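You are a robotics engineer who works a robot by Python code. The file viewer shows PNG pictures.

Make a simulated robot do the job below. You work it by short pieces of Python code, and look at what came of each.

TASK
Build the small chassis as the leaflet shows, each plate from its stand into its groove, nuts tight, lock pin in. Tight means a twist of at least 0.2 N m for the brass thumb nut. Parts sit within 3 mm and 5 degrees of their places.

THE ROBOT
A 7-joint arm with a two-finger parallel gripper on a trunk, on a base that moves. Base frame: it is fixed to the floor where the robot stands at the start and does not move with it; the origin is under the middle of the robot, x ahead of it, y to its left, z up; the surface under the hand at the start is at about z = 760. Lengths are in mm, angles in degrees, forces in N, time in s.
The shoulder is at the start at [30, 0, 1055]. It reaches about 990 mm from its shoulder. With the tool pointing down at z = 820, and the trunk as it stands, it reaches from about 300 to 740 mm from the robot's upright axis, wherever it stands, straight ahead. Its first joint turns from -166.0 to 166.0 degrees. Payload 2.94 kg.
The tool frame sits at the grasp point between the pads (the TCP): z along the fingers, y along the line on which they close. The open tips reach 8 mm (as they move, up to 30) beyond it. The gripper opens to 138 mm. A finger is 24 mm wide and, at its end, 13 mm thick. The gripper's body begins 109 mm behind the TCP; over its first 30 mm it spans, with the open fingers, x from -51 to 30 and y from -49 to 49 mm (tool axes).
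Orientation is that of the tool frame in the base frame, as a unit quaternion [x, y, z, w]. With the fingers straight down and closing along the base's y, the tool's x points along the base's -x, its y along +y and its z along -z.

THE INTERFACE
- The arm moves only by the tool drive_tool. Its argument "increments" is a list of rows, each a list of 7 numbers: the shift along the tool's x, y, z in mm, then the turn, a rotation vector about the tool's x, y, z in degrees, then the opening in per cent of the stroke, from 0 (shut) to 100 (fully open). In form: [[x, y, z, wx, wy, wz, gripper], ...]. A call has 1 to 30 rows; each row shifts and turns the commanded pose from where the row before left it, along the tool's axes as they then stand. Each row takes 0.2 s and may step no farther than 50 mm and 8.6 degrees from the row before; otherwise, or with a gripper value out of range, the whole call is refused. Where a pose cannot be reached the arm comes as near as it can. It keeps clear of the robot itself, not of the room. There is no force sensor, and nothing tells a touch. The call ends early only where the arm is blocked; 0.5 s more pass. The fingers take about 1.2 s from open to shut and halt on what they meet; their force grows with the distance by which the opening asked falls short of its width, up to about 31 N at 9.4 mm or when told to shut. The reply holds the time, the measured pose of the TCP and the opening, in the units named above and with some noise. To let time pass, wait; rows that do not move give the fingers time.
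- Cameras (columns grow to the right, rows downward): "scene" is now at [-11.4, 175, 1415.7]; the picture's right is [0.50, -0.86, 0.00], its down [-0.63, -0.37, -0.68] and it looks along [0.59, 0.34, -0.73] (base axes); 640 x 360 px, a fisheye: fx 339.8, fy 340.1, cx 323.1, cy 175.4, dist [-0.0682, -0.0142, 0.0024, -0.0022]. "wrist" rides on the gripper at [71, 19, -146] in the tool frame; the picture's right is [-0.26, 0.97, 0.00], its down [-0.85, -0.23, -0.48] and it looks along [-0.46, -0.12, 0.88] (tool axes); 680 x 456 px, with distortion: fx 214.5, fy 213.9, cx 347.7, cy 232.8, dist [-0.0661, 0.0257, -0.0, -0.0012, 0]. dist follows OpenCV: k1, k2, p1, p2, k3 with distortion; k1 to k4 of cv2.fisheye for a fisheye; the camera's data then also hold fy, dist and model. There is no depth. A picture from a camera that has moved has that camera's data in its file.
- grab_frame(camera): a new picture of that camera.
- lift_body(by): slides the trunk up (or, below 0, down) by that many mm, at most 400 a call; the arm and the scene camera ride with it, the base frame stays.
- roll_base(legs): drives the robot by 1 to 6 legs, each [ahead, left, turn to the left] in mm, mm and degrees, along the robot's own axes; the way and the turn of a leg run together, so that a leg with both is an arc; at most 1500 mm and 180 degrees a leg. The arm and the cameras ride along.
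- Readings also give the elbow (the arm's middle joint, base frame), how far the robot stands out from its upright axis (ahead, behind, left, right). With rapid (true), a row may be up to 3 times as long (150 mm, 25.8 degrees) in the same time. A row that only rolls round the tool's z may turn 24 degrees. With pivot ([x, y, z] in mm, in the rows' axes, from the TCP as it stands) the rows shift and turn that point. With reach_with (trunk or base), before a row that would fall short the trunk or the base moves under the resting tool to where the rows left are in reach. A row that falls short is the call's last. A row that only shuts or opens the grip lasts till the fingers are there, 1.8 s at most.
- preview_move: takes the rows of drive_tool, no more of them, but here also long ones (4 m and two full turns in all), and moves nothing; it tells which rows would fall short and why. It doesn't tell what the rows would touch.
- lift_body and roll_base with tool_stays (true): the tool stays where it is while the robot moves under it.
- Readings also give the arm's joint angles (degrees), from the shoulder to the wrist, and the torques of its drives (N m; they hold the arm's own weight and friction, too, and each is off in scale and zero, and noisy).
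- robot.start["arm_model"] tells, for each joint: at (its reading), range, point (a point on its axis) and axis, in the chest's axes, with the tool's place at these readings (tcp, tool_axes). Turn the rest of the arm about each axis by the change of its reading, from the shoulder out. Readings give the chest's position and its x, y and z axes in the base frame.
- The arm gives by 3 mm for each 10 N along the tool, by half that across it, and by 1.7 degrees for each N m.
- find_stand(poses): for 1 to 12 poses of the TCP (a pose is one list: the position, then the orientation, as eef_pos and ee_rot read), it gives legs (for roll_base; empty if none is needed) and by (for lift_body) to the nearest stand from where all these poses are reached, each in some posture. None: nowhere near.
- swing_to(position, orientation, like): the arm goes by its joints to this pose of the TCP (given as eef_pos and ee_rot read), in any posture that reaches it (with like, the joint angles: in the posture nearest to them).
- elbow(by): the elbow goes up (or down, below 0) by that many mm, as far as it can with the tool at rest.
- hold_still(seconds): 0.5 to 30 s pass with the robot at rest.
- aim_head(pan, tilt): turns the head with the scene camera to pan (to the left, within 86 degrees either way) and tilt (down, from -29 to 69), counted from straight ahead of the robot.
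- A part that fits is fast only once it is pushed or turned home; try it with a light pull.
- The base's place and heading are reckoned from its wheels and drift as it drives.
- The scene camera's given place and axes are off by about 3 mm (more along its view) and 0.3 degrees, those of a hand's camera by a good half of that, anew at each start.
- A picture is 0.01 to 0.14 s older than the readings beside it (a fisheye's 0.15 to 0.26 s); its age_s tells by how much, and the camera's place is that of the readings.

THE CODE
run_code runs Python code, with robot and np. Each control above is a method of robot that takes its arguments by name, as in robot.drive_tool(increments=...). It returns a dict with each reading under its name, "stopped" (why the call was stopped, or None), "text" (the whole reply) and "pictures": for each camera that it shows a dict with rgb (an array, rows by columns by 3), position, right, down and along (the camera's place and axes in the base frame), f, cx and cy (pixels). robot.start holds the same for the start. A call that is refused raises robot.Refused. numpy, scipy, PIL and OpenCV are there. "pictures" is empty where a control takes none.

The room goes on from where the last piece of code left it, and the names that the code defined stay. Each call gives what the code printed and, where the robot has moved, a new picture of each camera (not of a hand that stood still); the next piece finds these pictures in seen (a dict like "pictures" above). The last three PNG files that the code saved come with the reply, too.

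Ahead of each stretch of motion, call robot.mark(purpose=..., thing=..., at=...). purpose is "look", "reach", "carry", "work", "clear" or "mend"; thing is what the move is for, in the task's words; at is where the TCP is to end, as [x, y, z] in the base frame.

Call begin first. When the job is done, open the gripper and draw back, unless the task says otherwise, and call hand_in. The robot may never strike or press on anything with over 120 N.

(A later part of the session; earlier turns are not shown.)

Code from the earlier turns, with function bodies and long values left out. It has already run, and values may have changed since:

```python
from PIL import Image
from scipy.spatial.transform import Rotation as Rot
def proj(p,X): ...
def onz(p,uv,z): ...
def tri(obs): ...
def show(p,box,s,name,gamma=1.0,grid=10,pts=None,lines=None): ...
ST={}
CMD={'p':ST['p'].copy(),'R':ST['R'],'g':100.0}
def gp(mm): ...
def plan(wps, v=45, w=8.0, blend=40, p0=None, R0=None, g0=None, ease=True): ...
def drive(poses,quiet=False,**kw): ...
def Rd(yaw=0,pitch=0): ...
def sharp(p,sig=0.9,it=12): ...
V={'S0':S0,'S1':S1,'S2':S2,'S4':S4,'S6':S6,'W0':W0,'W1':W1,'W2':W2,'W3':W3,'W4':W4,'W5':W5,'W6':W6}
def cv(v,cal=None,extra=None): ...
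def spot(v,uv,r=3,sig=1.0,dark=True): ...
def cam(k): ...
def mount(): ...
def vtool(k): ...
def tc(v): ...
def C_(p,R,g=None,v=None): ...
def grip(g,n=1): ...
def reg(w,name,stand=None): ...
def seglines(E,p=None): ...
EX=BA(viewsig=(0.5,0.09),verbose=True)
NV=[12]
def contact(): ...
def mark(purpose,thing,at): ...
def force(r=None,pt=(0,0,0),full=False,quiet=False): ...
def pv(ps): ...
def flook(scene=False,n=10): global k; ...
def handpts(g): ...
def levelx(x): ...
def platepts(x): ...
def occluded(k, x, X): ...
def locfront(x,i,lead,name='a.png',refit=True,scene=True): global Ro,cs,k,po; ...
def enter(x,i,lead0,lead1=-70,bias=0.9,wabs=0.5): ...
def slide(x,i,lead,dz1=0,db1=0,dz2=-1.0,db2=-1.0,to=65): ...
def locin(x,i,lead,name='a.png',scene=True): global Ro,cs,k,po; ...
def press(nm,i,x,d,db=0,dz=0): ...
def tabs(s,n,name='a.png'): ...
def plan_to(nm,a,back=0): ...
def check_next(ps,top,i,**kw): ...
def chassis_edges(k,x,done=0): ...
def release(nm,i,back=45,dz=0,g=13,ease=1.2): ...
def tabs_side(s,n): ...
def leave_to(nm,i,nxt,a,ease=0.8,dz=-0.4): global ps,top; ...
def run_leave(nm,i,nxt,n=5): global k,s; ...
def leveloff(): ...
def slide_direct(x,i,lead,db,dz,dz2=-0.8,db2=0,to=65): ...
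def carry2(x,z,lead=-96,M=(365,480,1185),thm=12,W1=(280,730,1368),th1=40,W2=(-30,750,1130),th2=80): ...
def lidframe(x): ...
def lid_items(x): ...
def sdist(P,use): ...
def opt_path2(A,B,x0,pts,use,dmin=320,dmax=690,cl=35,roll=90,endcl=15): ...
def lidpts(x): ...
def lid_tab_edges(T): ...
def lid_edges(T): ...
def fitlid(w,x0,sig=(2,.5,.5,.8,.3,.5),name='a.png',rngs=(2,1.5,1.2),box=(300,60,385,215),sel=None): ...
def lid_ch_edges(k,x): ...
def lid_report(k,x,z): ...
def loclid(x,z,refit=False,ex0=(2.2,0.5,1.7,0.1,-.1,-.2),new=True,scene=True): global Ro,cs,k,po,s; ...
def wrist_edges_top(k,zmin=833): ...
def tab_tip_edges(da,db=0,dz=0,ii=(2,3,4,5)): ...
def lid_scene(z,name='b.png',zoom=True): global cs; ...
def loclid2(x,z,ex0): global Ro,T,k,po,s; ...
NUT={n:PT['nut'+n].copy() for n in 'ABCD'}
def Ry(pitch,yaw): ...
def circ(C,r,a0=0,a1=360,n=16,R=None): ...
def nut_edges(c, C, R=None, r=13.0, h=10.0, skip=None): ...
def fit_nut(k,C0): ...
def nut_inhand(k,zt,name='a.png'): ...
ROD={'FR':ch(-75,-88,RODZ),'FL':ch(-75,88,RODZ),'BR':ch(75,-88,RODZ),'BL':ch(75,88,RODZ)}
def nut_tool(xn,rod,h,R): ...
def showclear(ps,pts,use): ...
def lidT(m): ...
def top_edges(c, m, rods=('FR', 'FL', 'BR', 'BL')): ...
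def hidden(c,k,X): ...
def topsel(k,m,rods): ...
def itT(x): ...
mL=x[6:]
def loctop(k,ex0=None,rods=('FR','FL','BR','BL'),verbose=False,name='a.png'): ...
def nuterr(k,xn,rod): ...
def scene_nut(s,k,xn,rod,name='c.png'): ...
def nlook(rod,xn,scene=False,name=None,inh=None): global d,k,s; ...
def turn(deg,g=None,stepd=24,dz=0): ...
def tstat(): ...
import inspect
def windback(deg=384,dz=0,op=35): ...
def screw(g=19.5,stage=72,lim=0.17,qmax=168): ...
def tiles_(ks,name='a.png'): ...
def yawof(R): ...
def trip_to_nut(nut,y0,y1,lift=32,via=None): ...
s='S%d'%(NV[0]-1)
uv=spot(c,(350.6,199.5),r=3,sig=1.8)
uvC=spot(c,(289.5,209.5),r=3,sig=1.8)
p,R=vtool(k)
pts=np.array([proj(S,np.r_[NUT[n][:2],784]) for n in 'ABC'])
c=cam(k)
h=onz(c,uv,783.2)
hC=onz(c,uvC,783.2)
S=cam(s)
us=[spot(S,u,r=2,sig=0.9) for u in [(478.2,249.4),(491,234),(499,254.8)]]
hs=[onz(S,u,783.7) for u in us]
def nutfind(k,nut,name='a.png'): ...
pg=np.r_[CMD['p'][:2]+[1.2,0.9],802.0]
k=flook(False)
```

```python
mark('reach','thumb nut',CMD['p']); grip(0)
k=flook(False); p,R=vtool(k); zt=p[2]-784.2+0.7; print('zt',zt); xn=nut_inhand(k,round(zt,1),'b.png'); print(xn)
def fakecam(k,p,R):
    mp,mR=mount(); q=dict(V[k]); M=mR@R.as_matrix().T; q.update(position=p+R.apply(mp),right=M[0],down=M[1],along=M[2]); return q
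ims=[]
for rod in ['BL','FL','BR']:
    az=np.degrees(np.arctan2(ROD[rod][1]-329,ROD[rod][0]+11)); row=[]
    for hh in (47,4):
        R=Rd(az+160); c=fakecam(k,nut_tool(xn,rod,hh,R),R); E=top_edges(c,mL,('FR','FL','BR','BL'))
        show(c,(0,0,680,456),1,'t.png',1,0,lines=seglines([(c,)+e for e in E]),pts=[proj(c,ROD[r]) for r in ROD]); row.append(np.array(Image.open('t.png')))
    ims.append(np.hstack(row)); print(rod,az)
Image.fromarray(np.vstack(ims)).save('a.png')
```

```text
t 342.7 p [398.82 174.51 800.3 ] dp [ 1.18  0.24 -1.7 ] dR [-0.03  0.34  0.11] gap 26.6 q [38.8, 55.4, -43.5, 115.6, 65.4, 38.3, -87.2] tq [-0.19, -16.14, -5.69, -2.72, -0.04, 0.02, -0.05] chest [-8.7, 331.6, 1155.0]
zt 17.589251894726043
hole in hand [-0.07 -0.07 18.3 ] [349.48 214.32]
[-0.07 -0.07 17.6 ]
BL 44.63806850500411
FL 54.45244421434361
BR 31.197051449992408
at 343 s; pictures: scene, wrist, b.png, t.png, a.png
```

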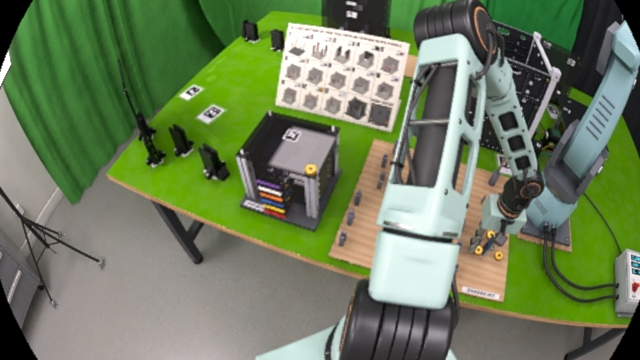

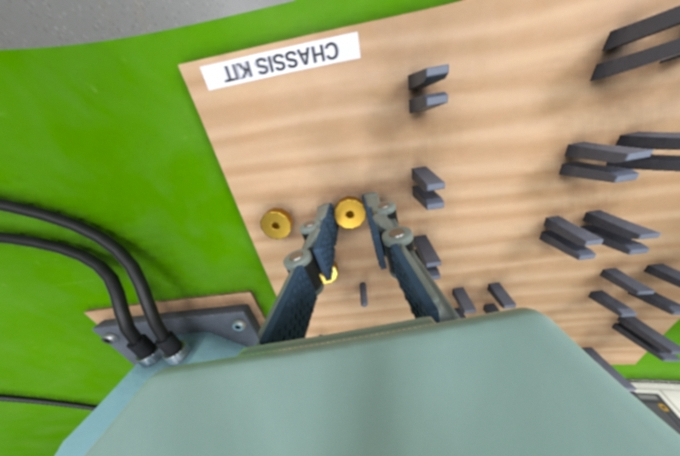

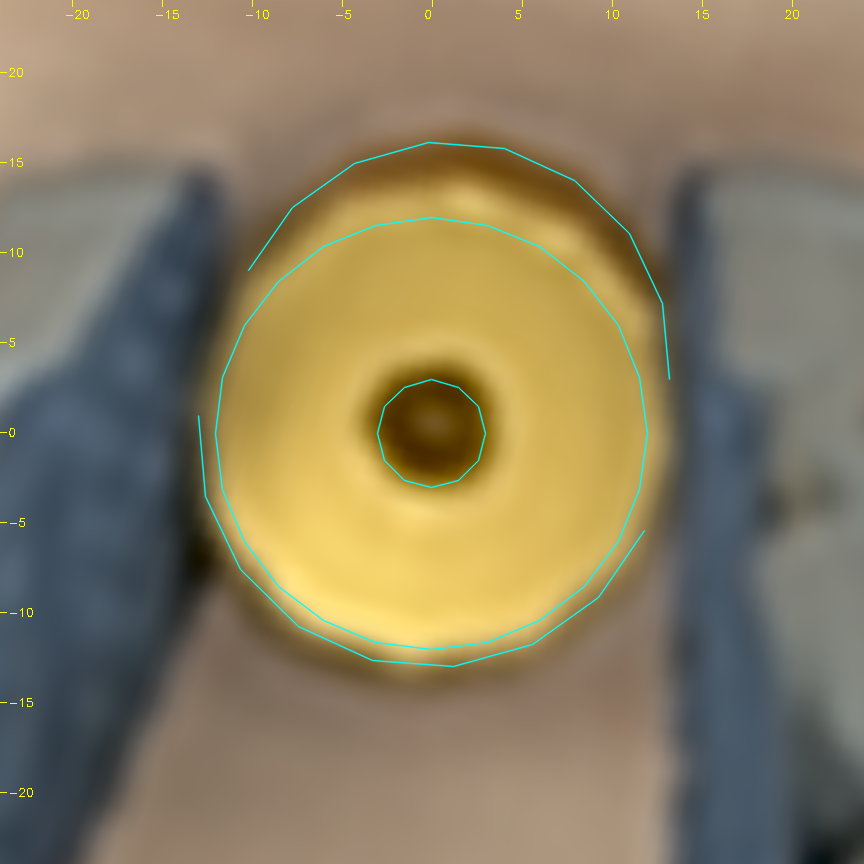

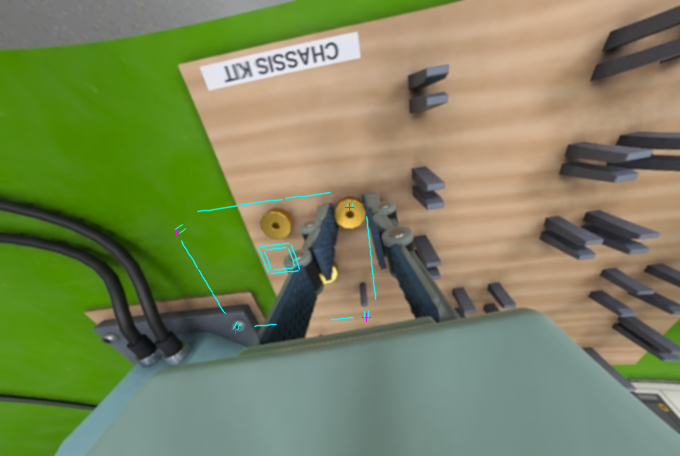

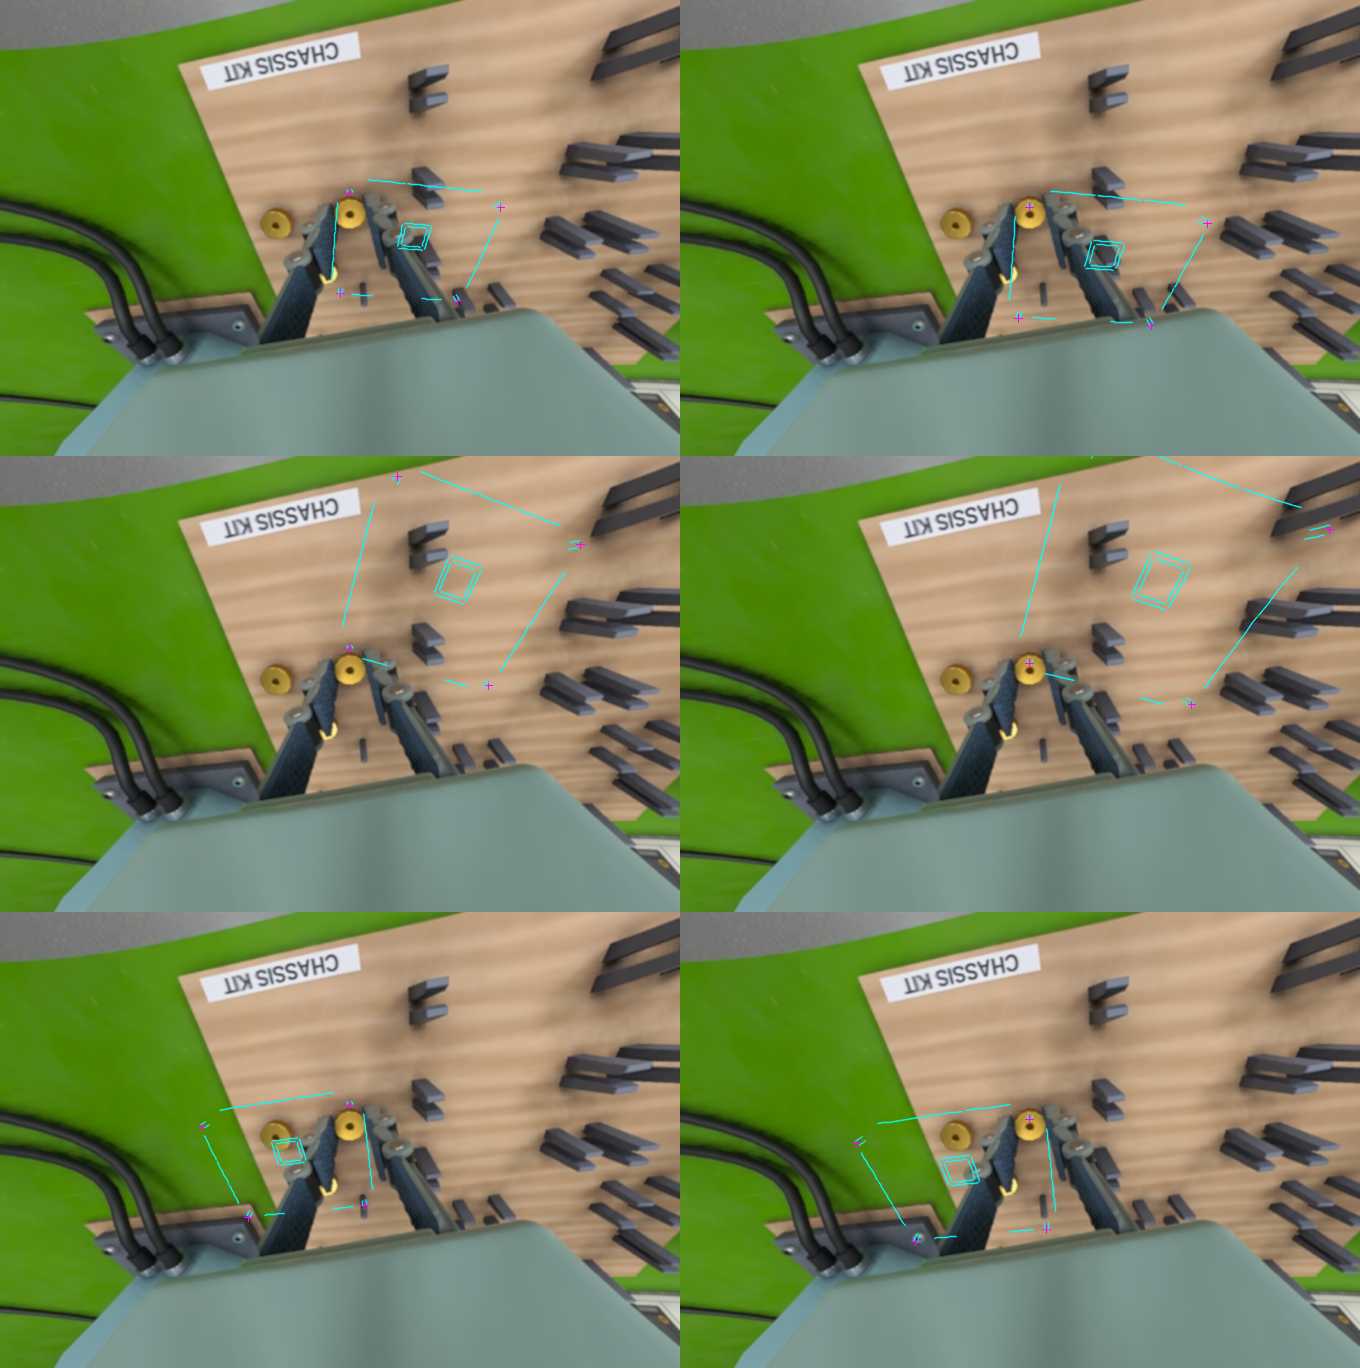

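```python
def trip_to_rod(rod,y0,y1,h=47,via=None):
    p0=CMD['p'].copy(); f=lambda s: Rd(y0+(y1-y0)*s); pe=nut_tool(xn,rod,h,f(1))
    yv=520; t=(yv-p0[1])/(pe[1]-p0[1]); mid=np.array([p0[0]+t*(pe[0]-p0[0]),yv,pe[2]+4])
    d1=np.linalg.norm(mid-p0-[0,0,75]); d2=np.linalg.norm(pe-mid); s1=.1+.9*d1/(d1+d2)
    return plan([(p0+[0,0,75],f(.1),0,35),C_(mid,f(s1),0),C_(pe,f(1),0)],v=45,w=8.4,blend=[30,70]),pe
rod='BL'; YR=204.6
ps,pe=trip_to_rod(rod,10,YR); print(len(ps),pv(ps)); showclear(ps,np.vstack([handpts(gp(26)),[[0,0,32]]]),[0,2,3,4,5])
```

```text
25 OK
[398, 174, 818] [375, 172, 384, 168, -27] | [398, 174, 849] [370, 168, 388, 169, 4] | [399, 182, 875] [359, 164, 387, 177, 30] | [401, 205, 891] [335, 162, 379, 197, 46] | [404, 233, 904] [309, 169, 353, 225, 59] | [408, 261, 917] [284, 187, 326, 232, 72] | [411, 289, 930] [263, 209, 303, 241, 85] | [414, 317, 943] [244, 216, 285, 255, 98] | [417, 345, 956] [229, 230, 273, 274, 111] | [420, 373, 969] [216, 250, 267, 286, 124] | [424, 400, 982] [196, 255, 268, 300, 137] | [427, 428, 995] [165, 268, 266, 320, 150] | [430, 456, 1008] [136, 287, 258, 344, 163] | [433, 485, 1019] [110, 311, 255, 365, 174] | [436, 513, 1028] [85, 333, 251, 385, 183] | [440, 543, 1034] [65, 350, 240, 410, 189] | [443, 573, 1036] [54, 372, 232, 439, 191] | [447, 604, 1036] [48, 398, 224, 473, 191] | [450, 634, 1036] [47, 428, 217, 510, 192] | [454, 665, 1035] [46, 463, 213, 550, 197] | [457, 696, 1035] [46, 500, 210, 592, 203] | [461, 727, 1035] [46, 539, 204, 636, 214] | [464, 757, 1034] [45, 569, 197, 674, 226] | [468, 788, 1034] [45, 597, 192, 695, 242] | [470, 804, 1034] [44, 610, 190, 706, 251]
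at 343 s; pictures: scene, wrist
```

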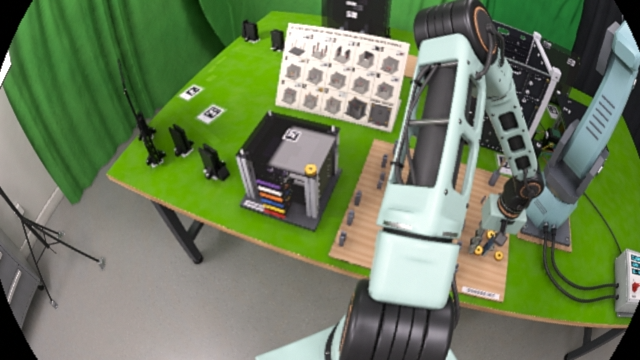

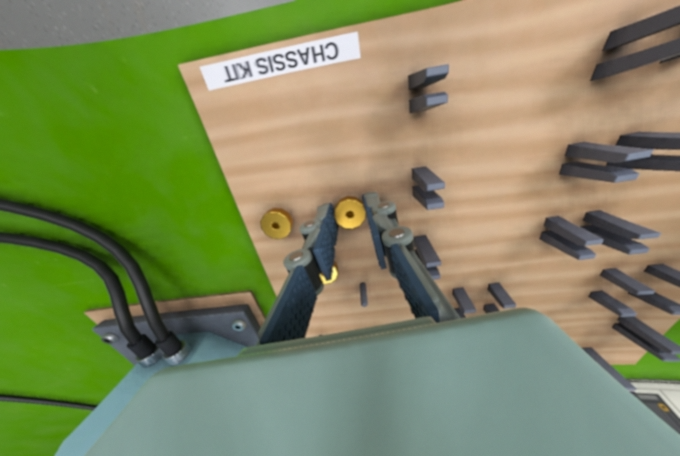

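```python
mark('carry','thumb nut',nut_tool(xn,rod,-10.9,Rd(YR)))
drive(ps)
k=flook(True); s='S%d'%(NV[0]-1); loctop(k,np.zeros(6),name='a.png'); d=nuterr(k,xn,rod); x2=nut_inhand(k,xn[2],'b.png')
```

```text
t 348.4 p [ 466.96  805.79 1032.1 ] dp [-2.72  2.27 -1.4 ] dR [ 0.16 -0.2   0.14] gap 26.6 q [-2.6, 50.3, -17.1, 56.0, 13.5, 75.3, -166.7] tq [0.03, -23.36, -2.6, -7.82, -0.14, 0.0, -0.08] chest [-8.6, 331.6, 1155.2]
EX [-0.3  -0.05 -1.08  0.05 -0.17 -0.26] 9
hub - rod tip [-1.13 -0.3  45.13] tilt [-0.11 -0.  ]
hole in hand [-0.19 -0.14 18.3 ] [349.43 214.47]
at 348 s; pictures: scene, wrist, a.png, b.png
```

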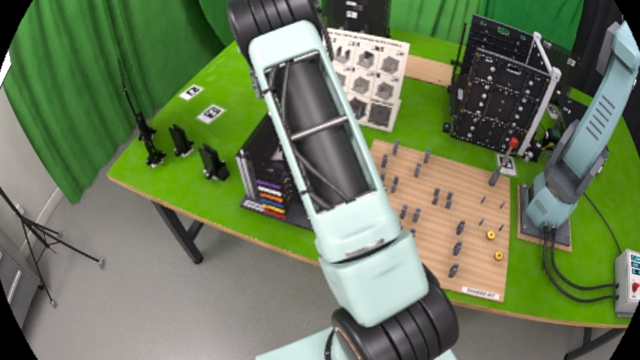

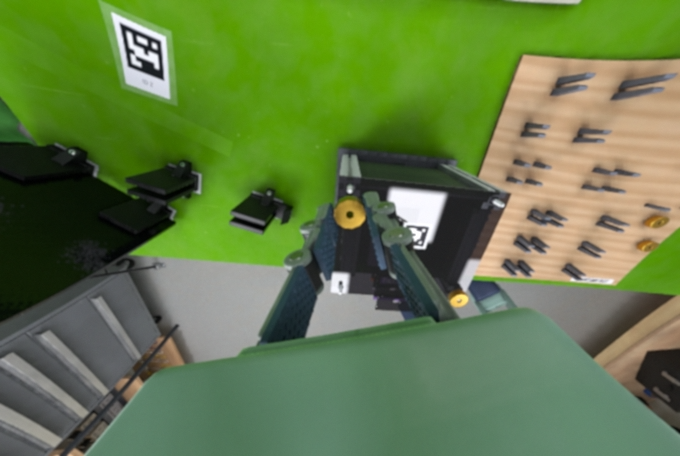

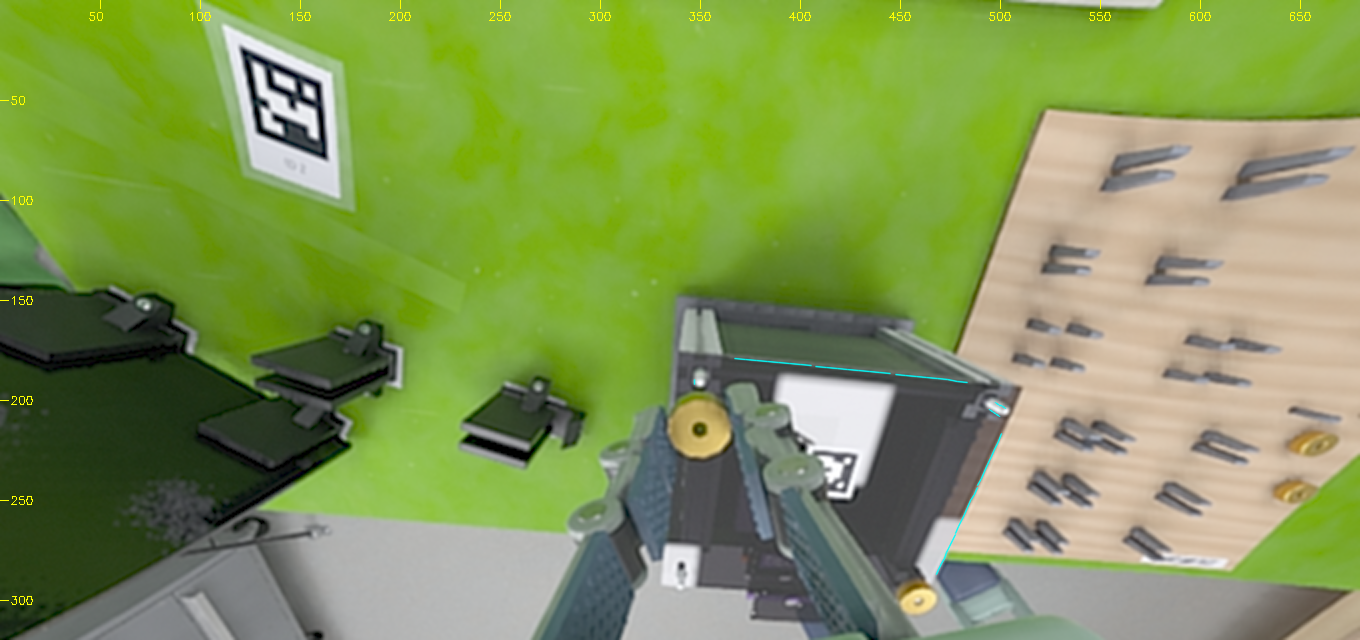

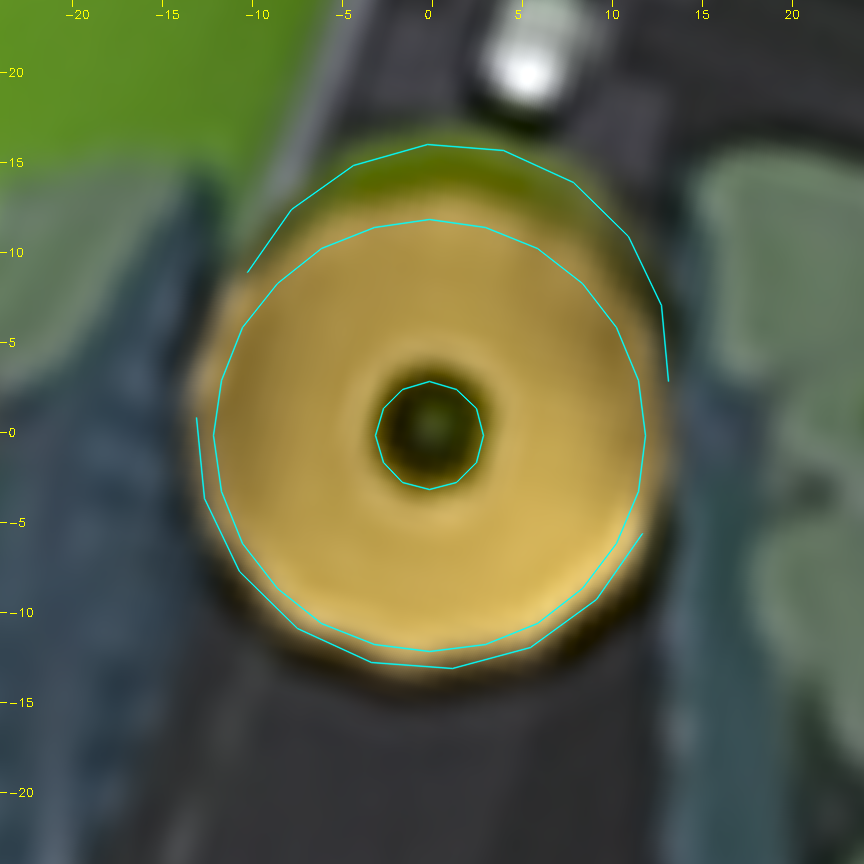

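```python
def rodtiles(k,name='a.png',r=16,sc=12):
    c=cam(k); sh=sharp(c,.9,8); T=[]
    for n in ['BL','BR','FL','FR']:
        uv=proj(c,ROD[n]); u,v=int(round(uv[0])),int(round(uv[1]))
        if u<r or v<r or u>680-r or v>456-r: T.append(np.zeros((2*r*sc,2*r*sc,3),np.uint8)); continue
        L=[proj(c,np.array([ROD[n]+[2.6*np.cos(t),2.6*np.sin(t),0] for t in np.linspace(0,2*np.pi,13)])),proj(c,np.array([ROD[n],ROD[n]-[0,0,12.3]]))]
        show(sh,(u-r,v-r,u+r,v+r),sc,'t.png',0.7,0,lines=L); T.append(np.array(Image.open('t.png')))
    Image.fromarray(np.hstack(T)).save(name)
rodtiles(k,'a.png')
c=cam(k); show(sharp(c,.9,8),(320,160,520,320),6,'b.png',0.6,20,lines=seglines([(c,)+e for e in top_edges(c,mL)]))
import os; os.remove('t.png')
```

```text
at 348 s; pictures: a.png, b.png
```

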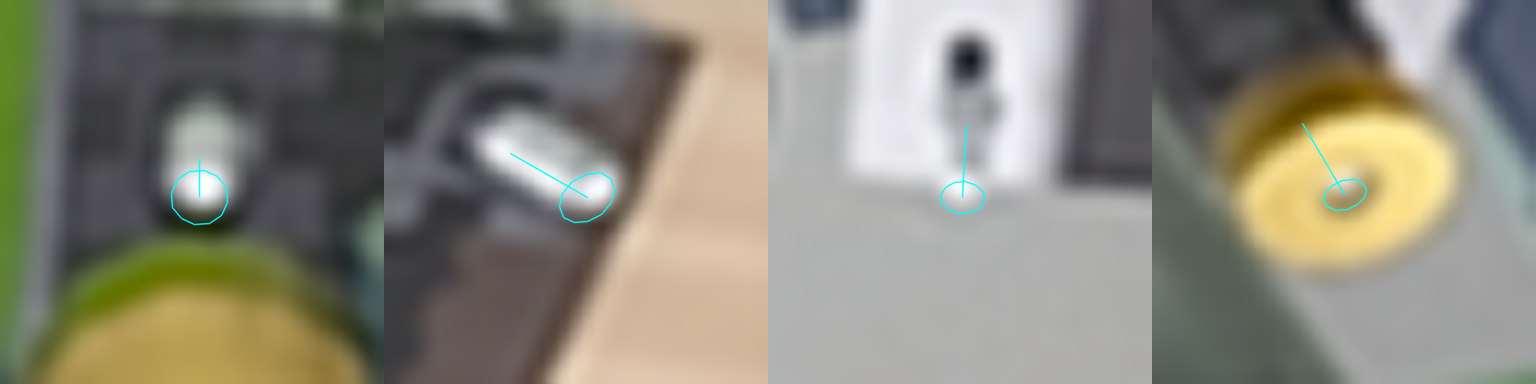

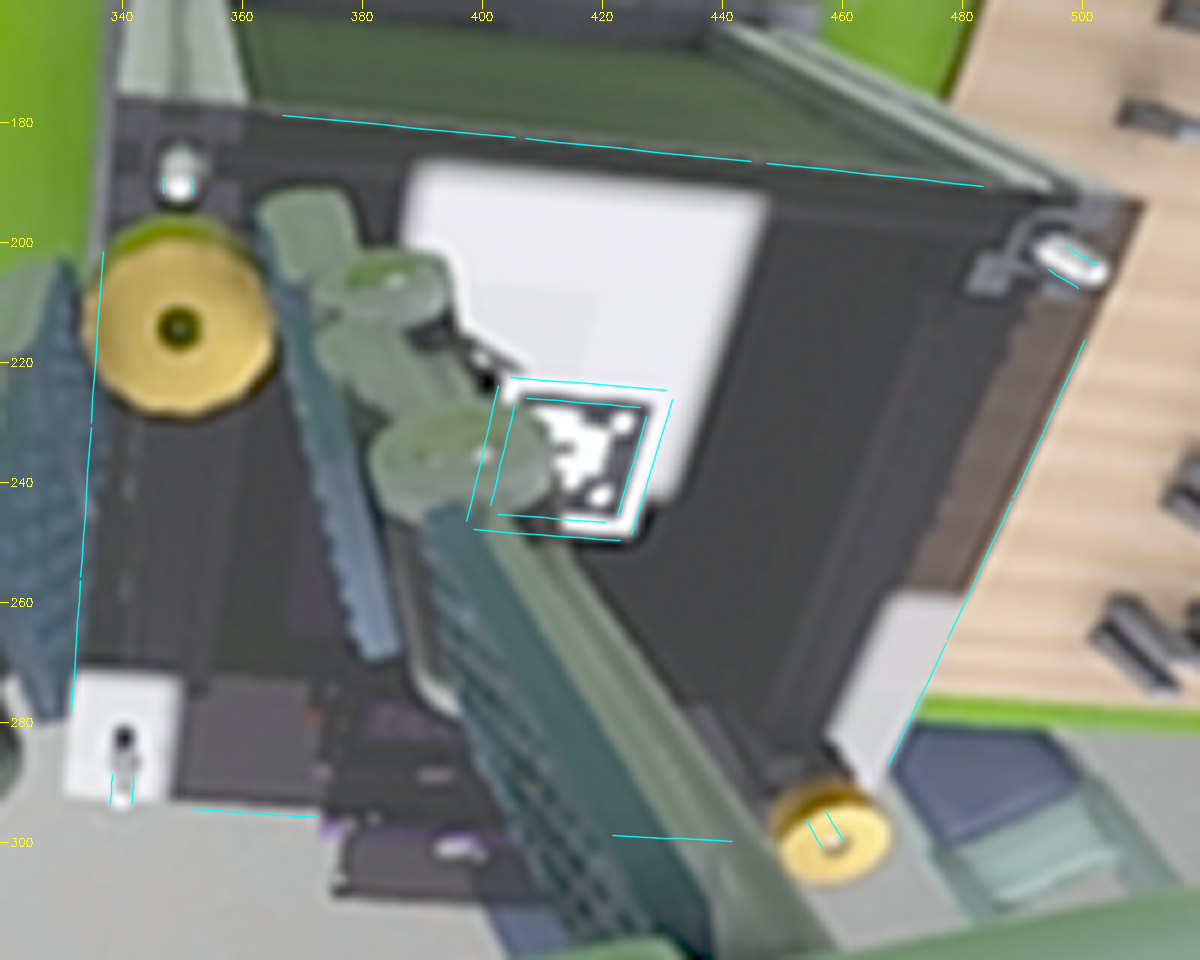

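```python
DR=np.array([0.8,0.4,0]); e=d-DR; print(e)
pg=CMD['p']-np.r_[0.85*e[:2],d[2]-3.5]; mark('carry','thumb nut',pg-[0,0,14])
drive(plan([(pg,None,0)],v=16)); ex0=EX[k].copy()
k=flook(False); loctop(k,ex0,name=None); d=nuterr(k,xn,rod); print('with DR',d-DR); force()
c=cam(k); show(sharp(c,.9,8),(300,170,550,330),5,'b.png',0.6,20,lines=seglines([(c,)+e for e in top_edges(c,mL)]))
```

```text
[-1.93 -0.7  45.13]
t 349.5 p [468.56 806.16 990.9 ] dp [-2.76  2.05 -0.97] dR [ 0.02 -0.11  0.14] gap 26.6 q [-2.4, 52.5, -16.1, 58.6, 13.5, 70.4, -166.8] tq [-0.02, -23.45, -2.11, -7.8, -0.04, 0.1, -0.02] chest [-8.6, 331.7, 1155.2]
EX [-0.22  0.28 -1.13  0.04 -0.21 -0.35] 6
hub - rod tip [-0.16  0.52  3.25] tilt [-0.21 -0.  ]
with DR [-0.96  0.12  3.25]
force on tool (chassis axes) [ 0.6 -0.  -0.7] moment [0.06 0.01 0.01] dtq [-0.11 -0.13  0.43 -0.23  0.02  0.18  0.02]
at 350 s; pictures: scene, wrist, b.png
```

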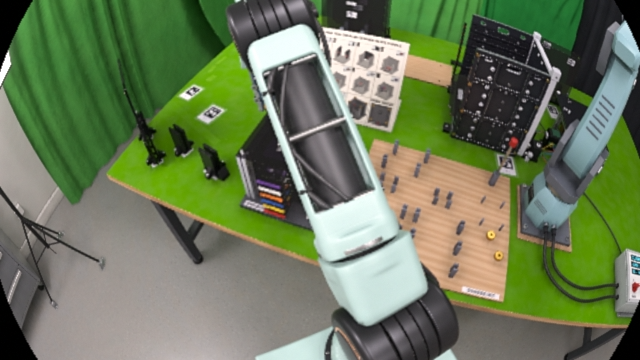

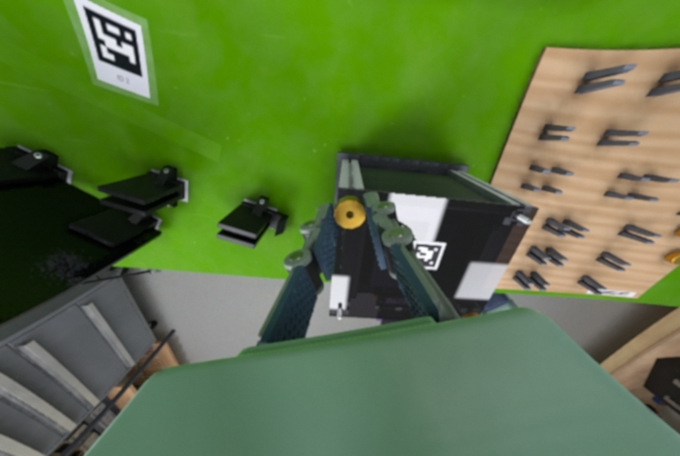

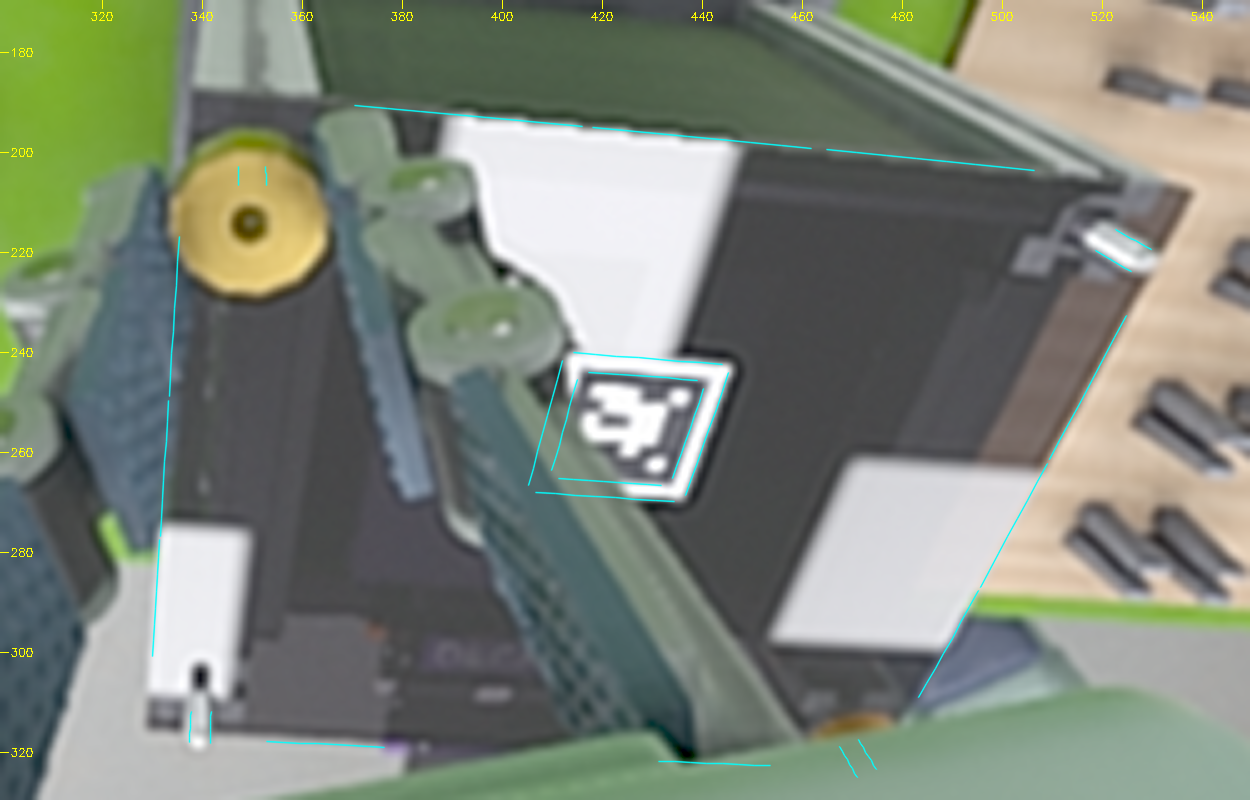

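```python
p_h=CMD['p'].copy()+[0.4,-0.2,0]; h0=d[2]
drive(plan([(p_h-[0,0,h0+4.5],None,0)],v=4,ease=False),quiet=True); tstat(); f=force()
if f[2]<3.0:
    drive(plan([(p_h-[0,0,h0+12.3],None,0)],v=4,ease=False),quiet=True); contact(); tstat(); f=force()
ex0=EX[k].copy(); k=flook(False); loctop(k,ex0,name=None); d=nuterr(k,xn,rod); tiles_(['W124','W130',k])
```

```text
q7 -166.8 tq7 -0.05 z 982.7 dp [-2.4 -0.4 -1.4] gap 26.6 dRz -0.09 f [-2.84 -2.95  0.63  0.36 -0.69 -0.01] [-2.2, 53.1, -15.9, 58.6, 13.4, 69.9]
force on tool (chassis axes) [-1.  -1.7  0.5] moment [-0.04 -0.08 -0.01] dtq [ 0.07  0.23  0.8  -0.65  0.29 -0.42 -0.01]
q7 -167.0 tq7 0.00 z 977.8 dp [-3.3  0.1  1.5] gap 26.6 dRz -0.09 f [-2.93 -3.52  2.53  0.66 -0.64  0.03] [-2.2, 53.2, -15.7, 59.5, 13.5, 68.9]
force on tool (chassis axes) [-0.9 -1.7  2.4] moment [ 0.06 -0.01  0.03] dtq [-0.13  1.53  0.87 -0.07  0.16 -0.4   0.04]
EX [ 0.59  0.14 -0.87  0.01 -0.36 -0.41] 6
hub - rod tip [ 0.8   0.46 -9.  ] tilt [-0.23  0.05]
at 351 s; pictures: scene, wrist, a.png
```

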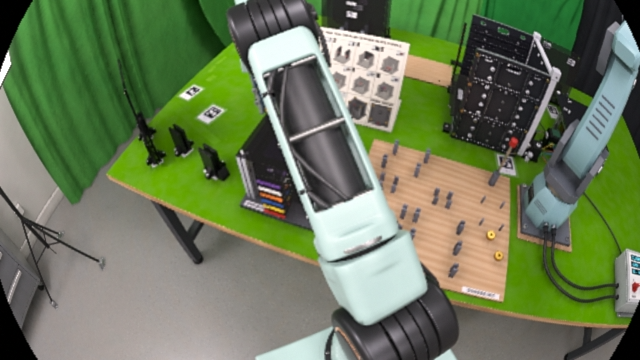

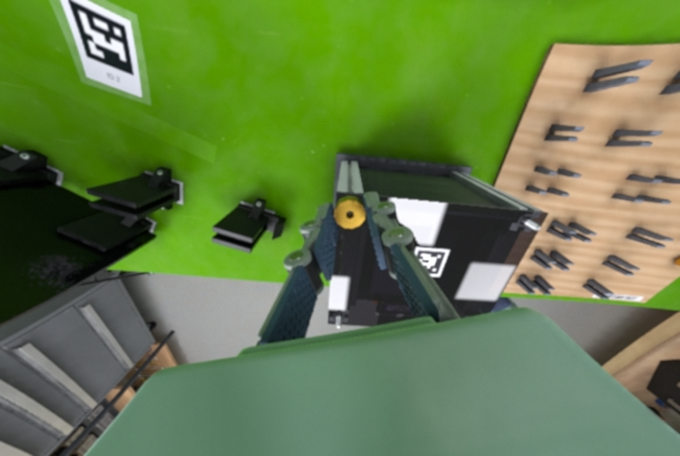

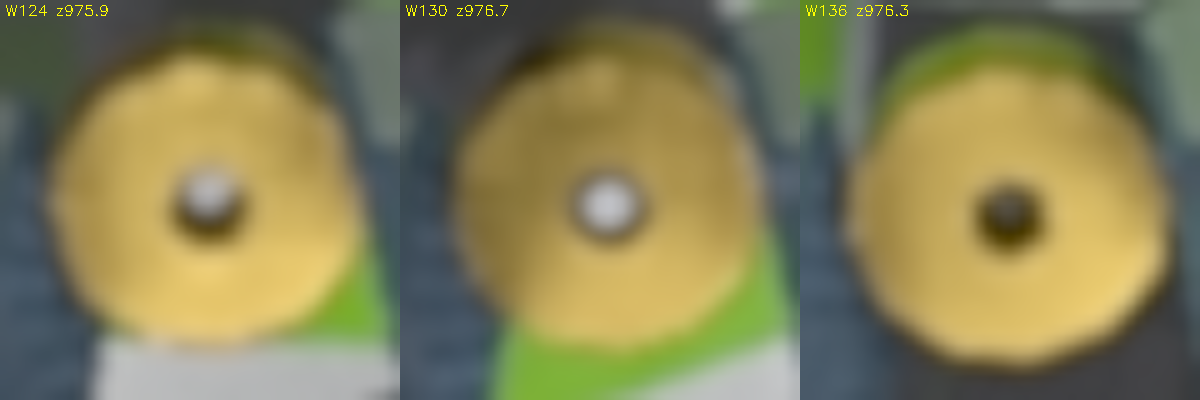

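```python
pz=CMD['p']+[-0.5,-0.8,-1.7]; mark('work','thumb nut',pz)
drive([(pz,CMD['R'],gp(19.5))]+[(pz,CMD['R']*Rot.from_euler('z',24*(j+1),degrees=True),gp(19.5)) for j in range(8)],quiet=True); contact(); tstat(); tot=192
k1=flook(False)
a,done=screw(stage=200); tot+=a; print(tot,done)
ex0=EX[k].copy(); k=flook(False); tiles_(['W124','W136',k1,k])
```

```text
q7 10.4 tq7 -0.01 z 976.8 dp [-2.3  1.4  2.2] gap 26.6 dRz 0.27 f [-3.78 -1.79  5.74  1.02 -1.4   0.03] [-17.2, 61.7, -51.4, 59.7, 45.1, 76.1]
q7 172.1 tq7 0.03 z 975.6 dp [-1.7  1.3  1. ] gap 26.6 dRz 0.32 f [-2.12 -0.05  4.75  0.4  -0.37  0.07] [-23.5, 74.3, -78.6, 59.8, 71.1, 88.4]
361.4623655913978 False
at 355 s; pictures: scene, wrist, a.png
```

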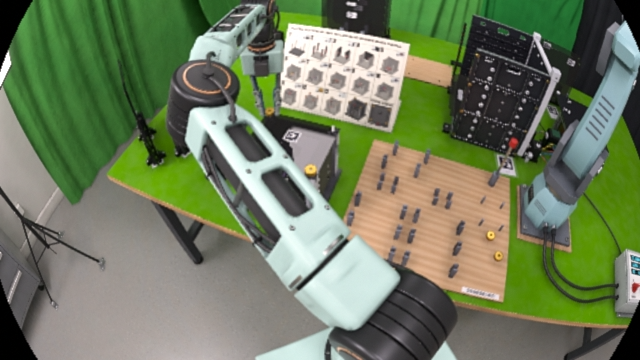

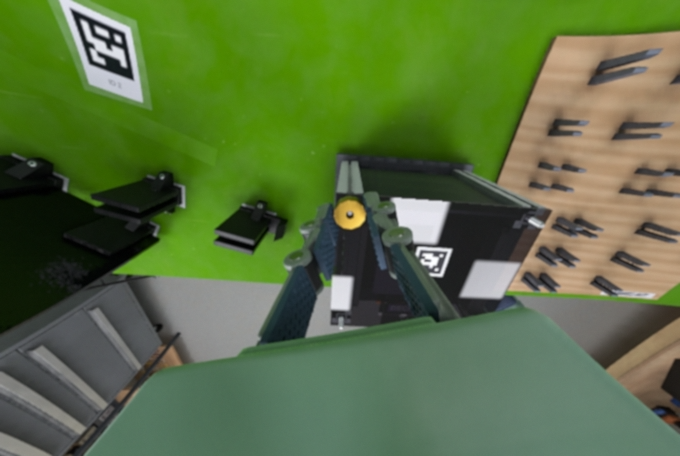

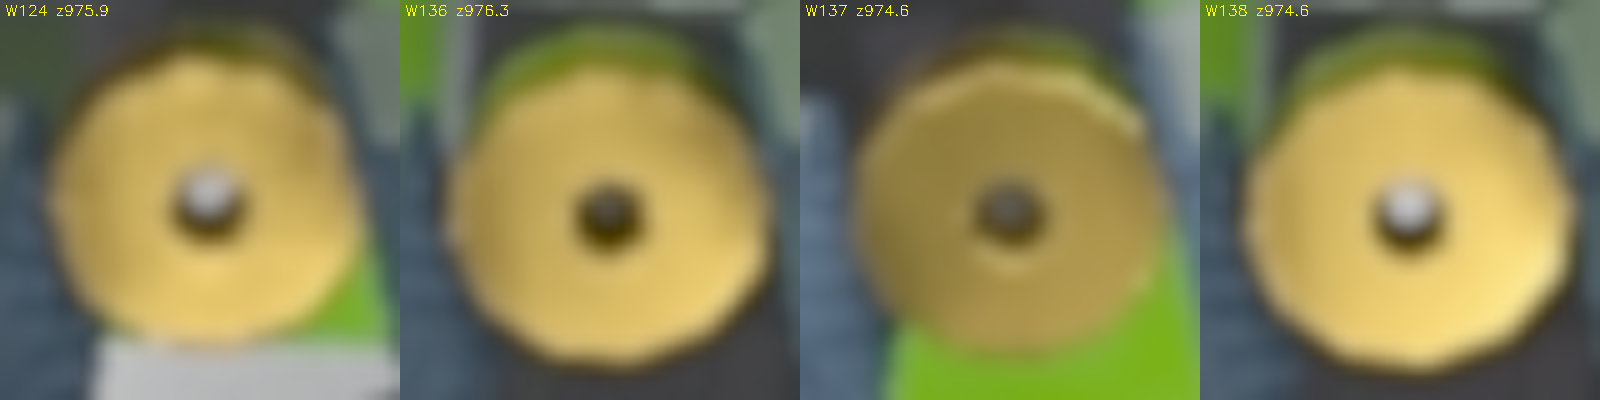

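```python
z0=ST['p'][2]; p1=CMD['p']+[0,0,5.0]; mark('work','thumb nut',p1)
drive([(p1,CMD['R'],gp(19.5))],quiet=True); contact(); tstat(); force(); print('rose',ST['p'][2]-z0)
k1=flook(False); tiles_(['W124',k1,'W138'])
```

```text
q7 172.2 tq7 0.04 z 975.6 dp [-1.7  1.4 -4. ] gap 26.6 dRz 0.18 f [ 2.27  0.25 -5.04  0.37 -0.02  0.08] [-23.6, 74.2, -78.6, 60.0, 70.9, 88.3]
force on tool (chassis axes) [ 2.8  1.  -5. ] moment [0.14 0.06 0.06] dtq [-0.65 -3.13 -0.4  -0.4  -0.32  0.74  0.08]
rose 0.0
at 356 s; pictures: scene, wrist, a.png
```

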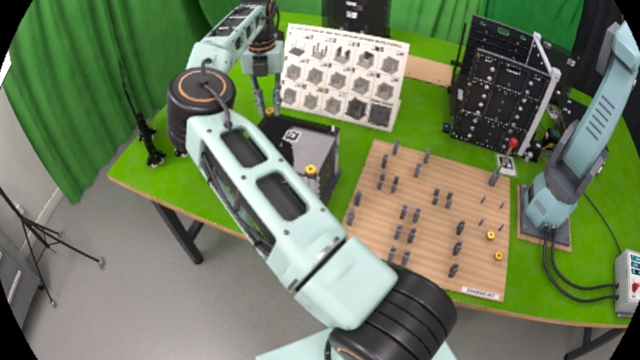

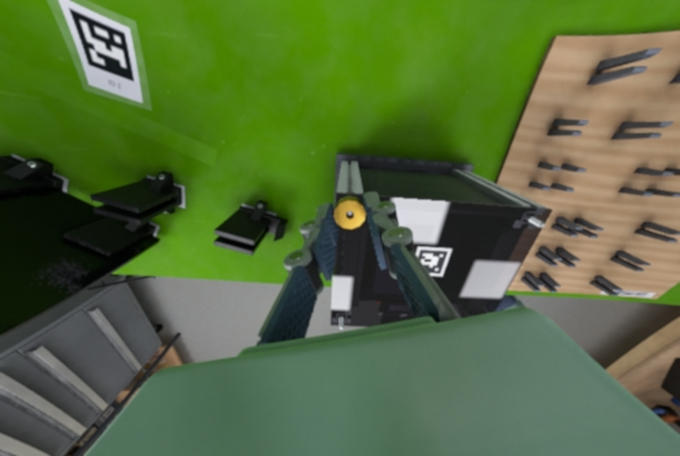

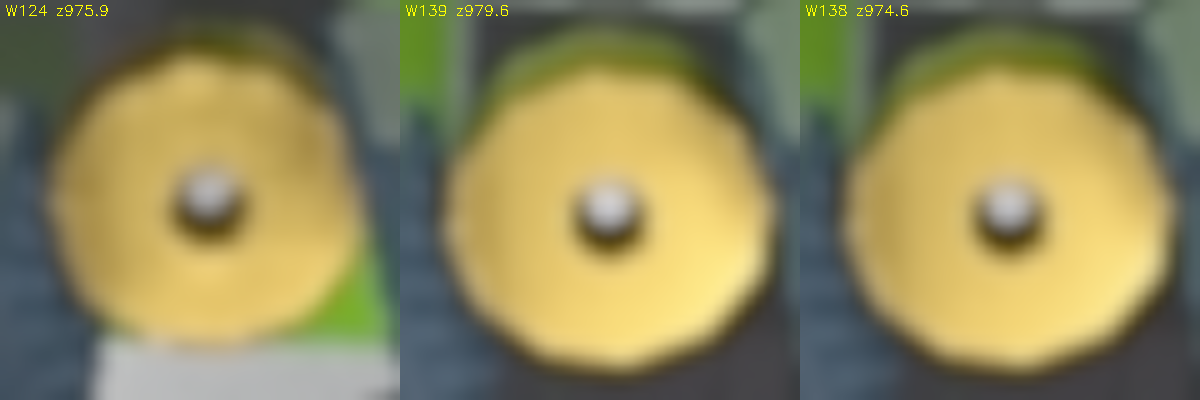

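```python
def rolls(p,R,deg,g):
    n=int(np.ceil(abs(deg)/24-1e-9)); return [(p,R*Rot.from_euler('z',deg*(j+1)/n,degrees=True),g) for j in range(n)]
def back(deg,z=None,dxy=(0,0)):
    R=CMD['R']; p=CMD['p'].copy(); ps=[]
    if z is not None: p=np.r_[p[:2]+dxy,z]; ps.append((p,R,CMD['g']))
    ps+=[(p,R,gp(35))]+rolls(p,R,-deg,gp(35)); ps+=[(p,ps[-1][1],gp(19.5))]
    drive(ps,quiet=True); contact(); tstat()
def fwd(deg,g=19.5):
    drive(rolls(CMD['p'].copy(),CMD['R'],deg,gp(g)),quiet=True); contact(); return tstat()
mark('work','thumb nut',np.r_[CMD['p'][:2],976.6])
back(360,z=976.6); fwd(356); tot+=356
k2=flook(False); tiles_(['W139',k2,'W129','W130'])
```

```text
q7 -172.6 tq7 -0.04 z 975.1 dp [-1.3  1.3 -1.5] gap 26.6 dRz 0.32 f [ 1.43  3.36  0.24 -0.52  0.43 -0.01] [-9.7, 56.4, -32.1, 59.2, 27.7, 71.3]
q7 168.7 tq7 0.03 z 974.6 dp [-1.2  1.3 -2. ] gap 26.6 dRz -0.04 f [-7.17 -1.14 -5.46  0.89 -1.91  0.07] [-23.1, 74.7, -78.4, 59.1, 70.9, 88.5]
at 364 s; pictures: scene, wrist, a.png
```

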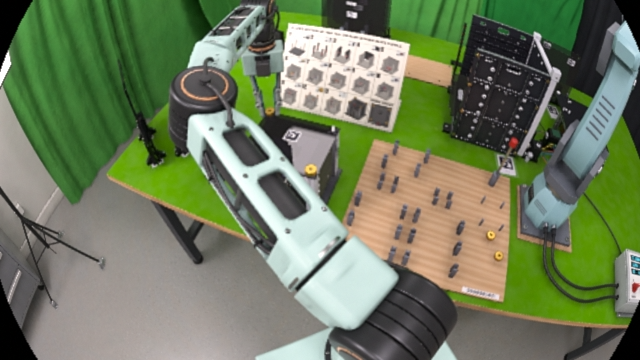

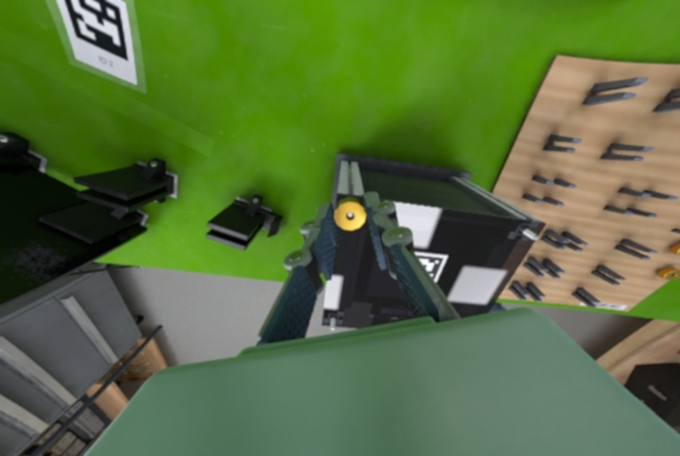

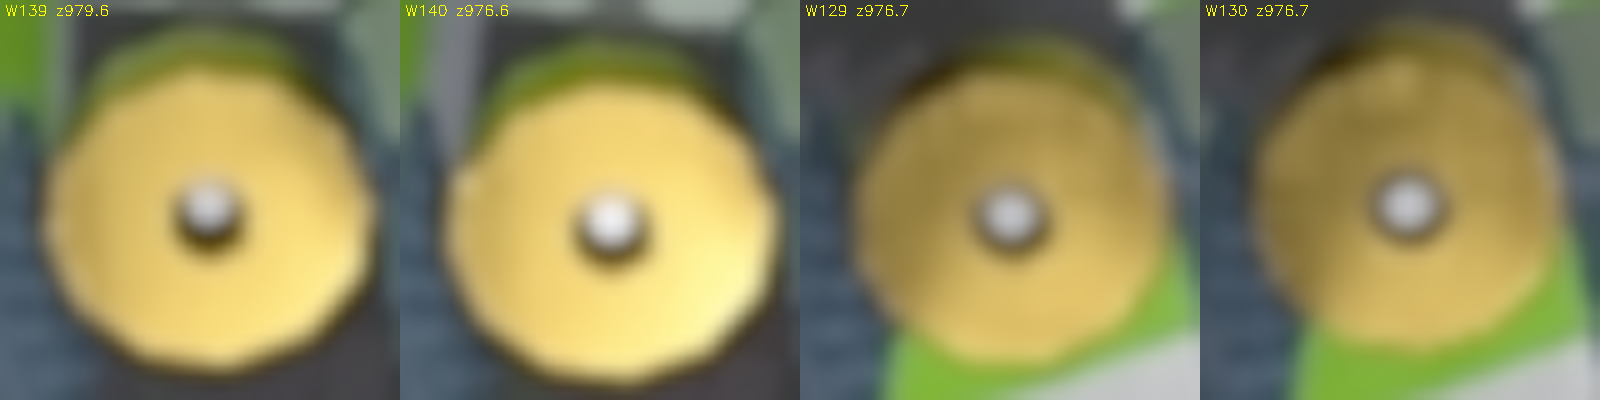

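```python
mark('work','thumb nut',CMD['p'])
back(350); g0=ST['gap']
fwd(216); tot+=216
if abs(ST['gap']-g0)<0.5 and abs(ST['r']['joint torques'][6])<0.13: fwd(134); tot+=134
k2=flook(False); tiles_(['W140',k2,'W129','W130']); print(tot)
```

```text
q7 -167.0 tq7 -0.02 z 975.9 dp [-1.4  0.8 -0.7] gap 27.0 dRz 0.14 f [-1.31  1.3  -0.    0.43 -0.3   0.02] [-10.2, 56.5, -33.5, 59.2, 28.9, 71.7]
q7 37.7 tq7 -0.09 z 975.9 dp [-2.   3.2 -0.7] gap 26.6 dRz -0.11 f [ 0.78  1.64  0.91 -0.13  0.39 -0.05] [-21.2, 68.2, -66.0, 59.2, 58.9, 82.5]
q7 168.7 tq7 -0.04 z 974.5 dp [-0.8  2.1 -2.1] gap 26.6 dRz 0.07 f [ 3.55  3.17 -0.55 -0.46  0.54 -0.  ] [-23.3, 73.8, -77.6, 59.5, 69.8, 87.9]
1067.4623655913979
at 372 s; pictures: scene, wrist, a.png
```

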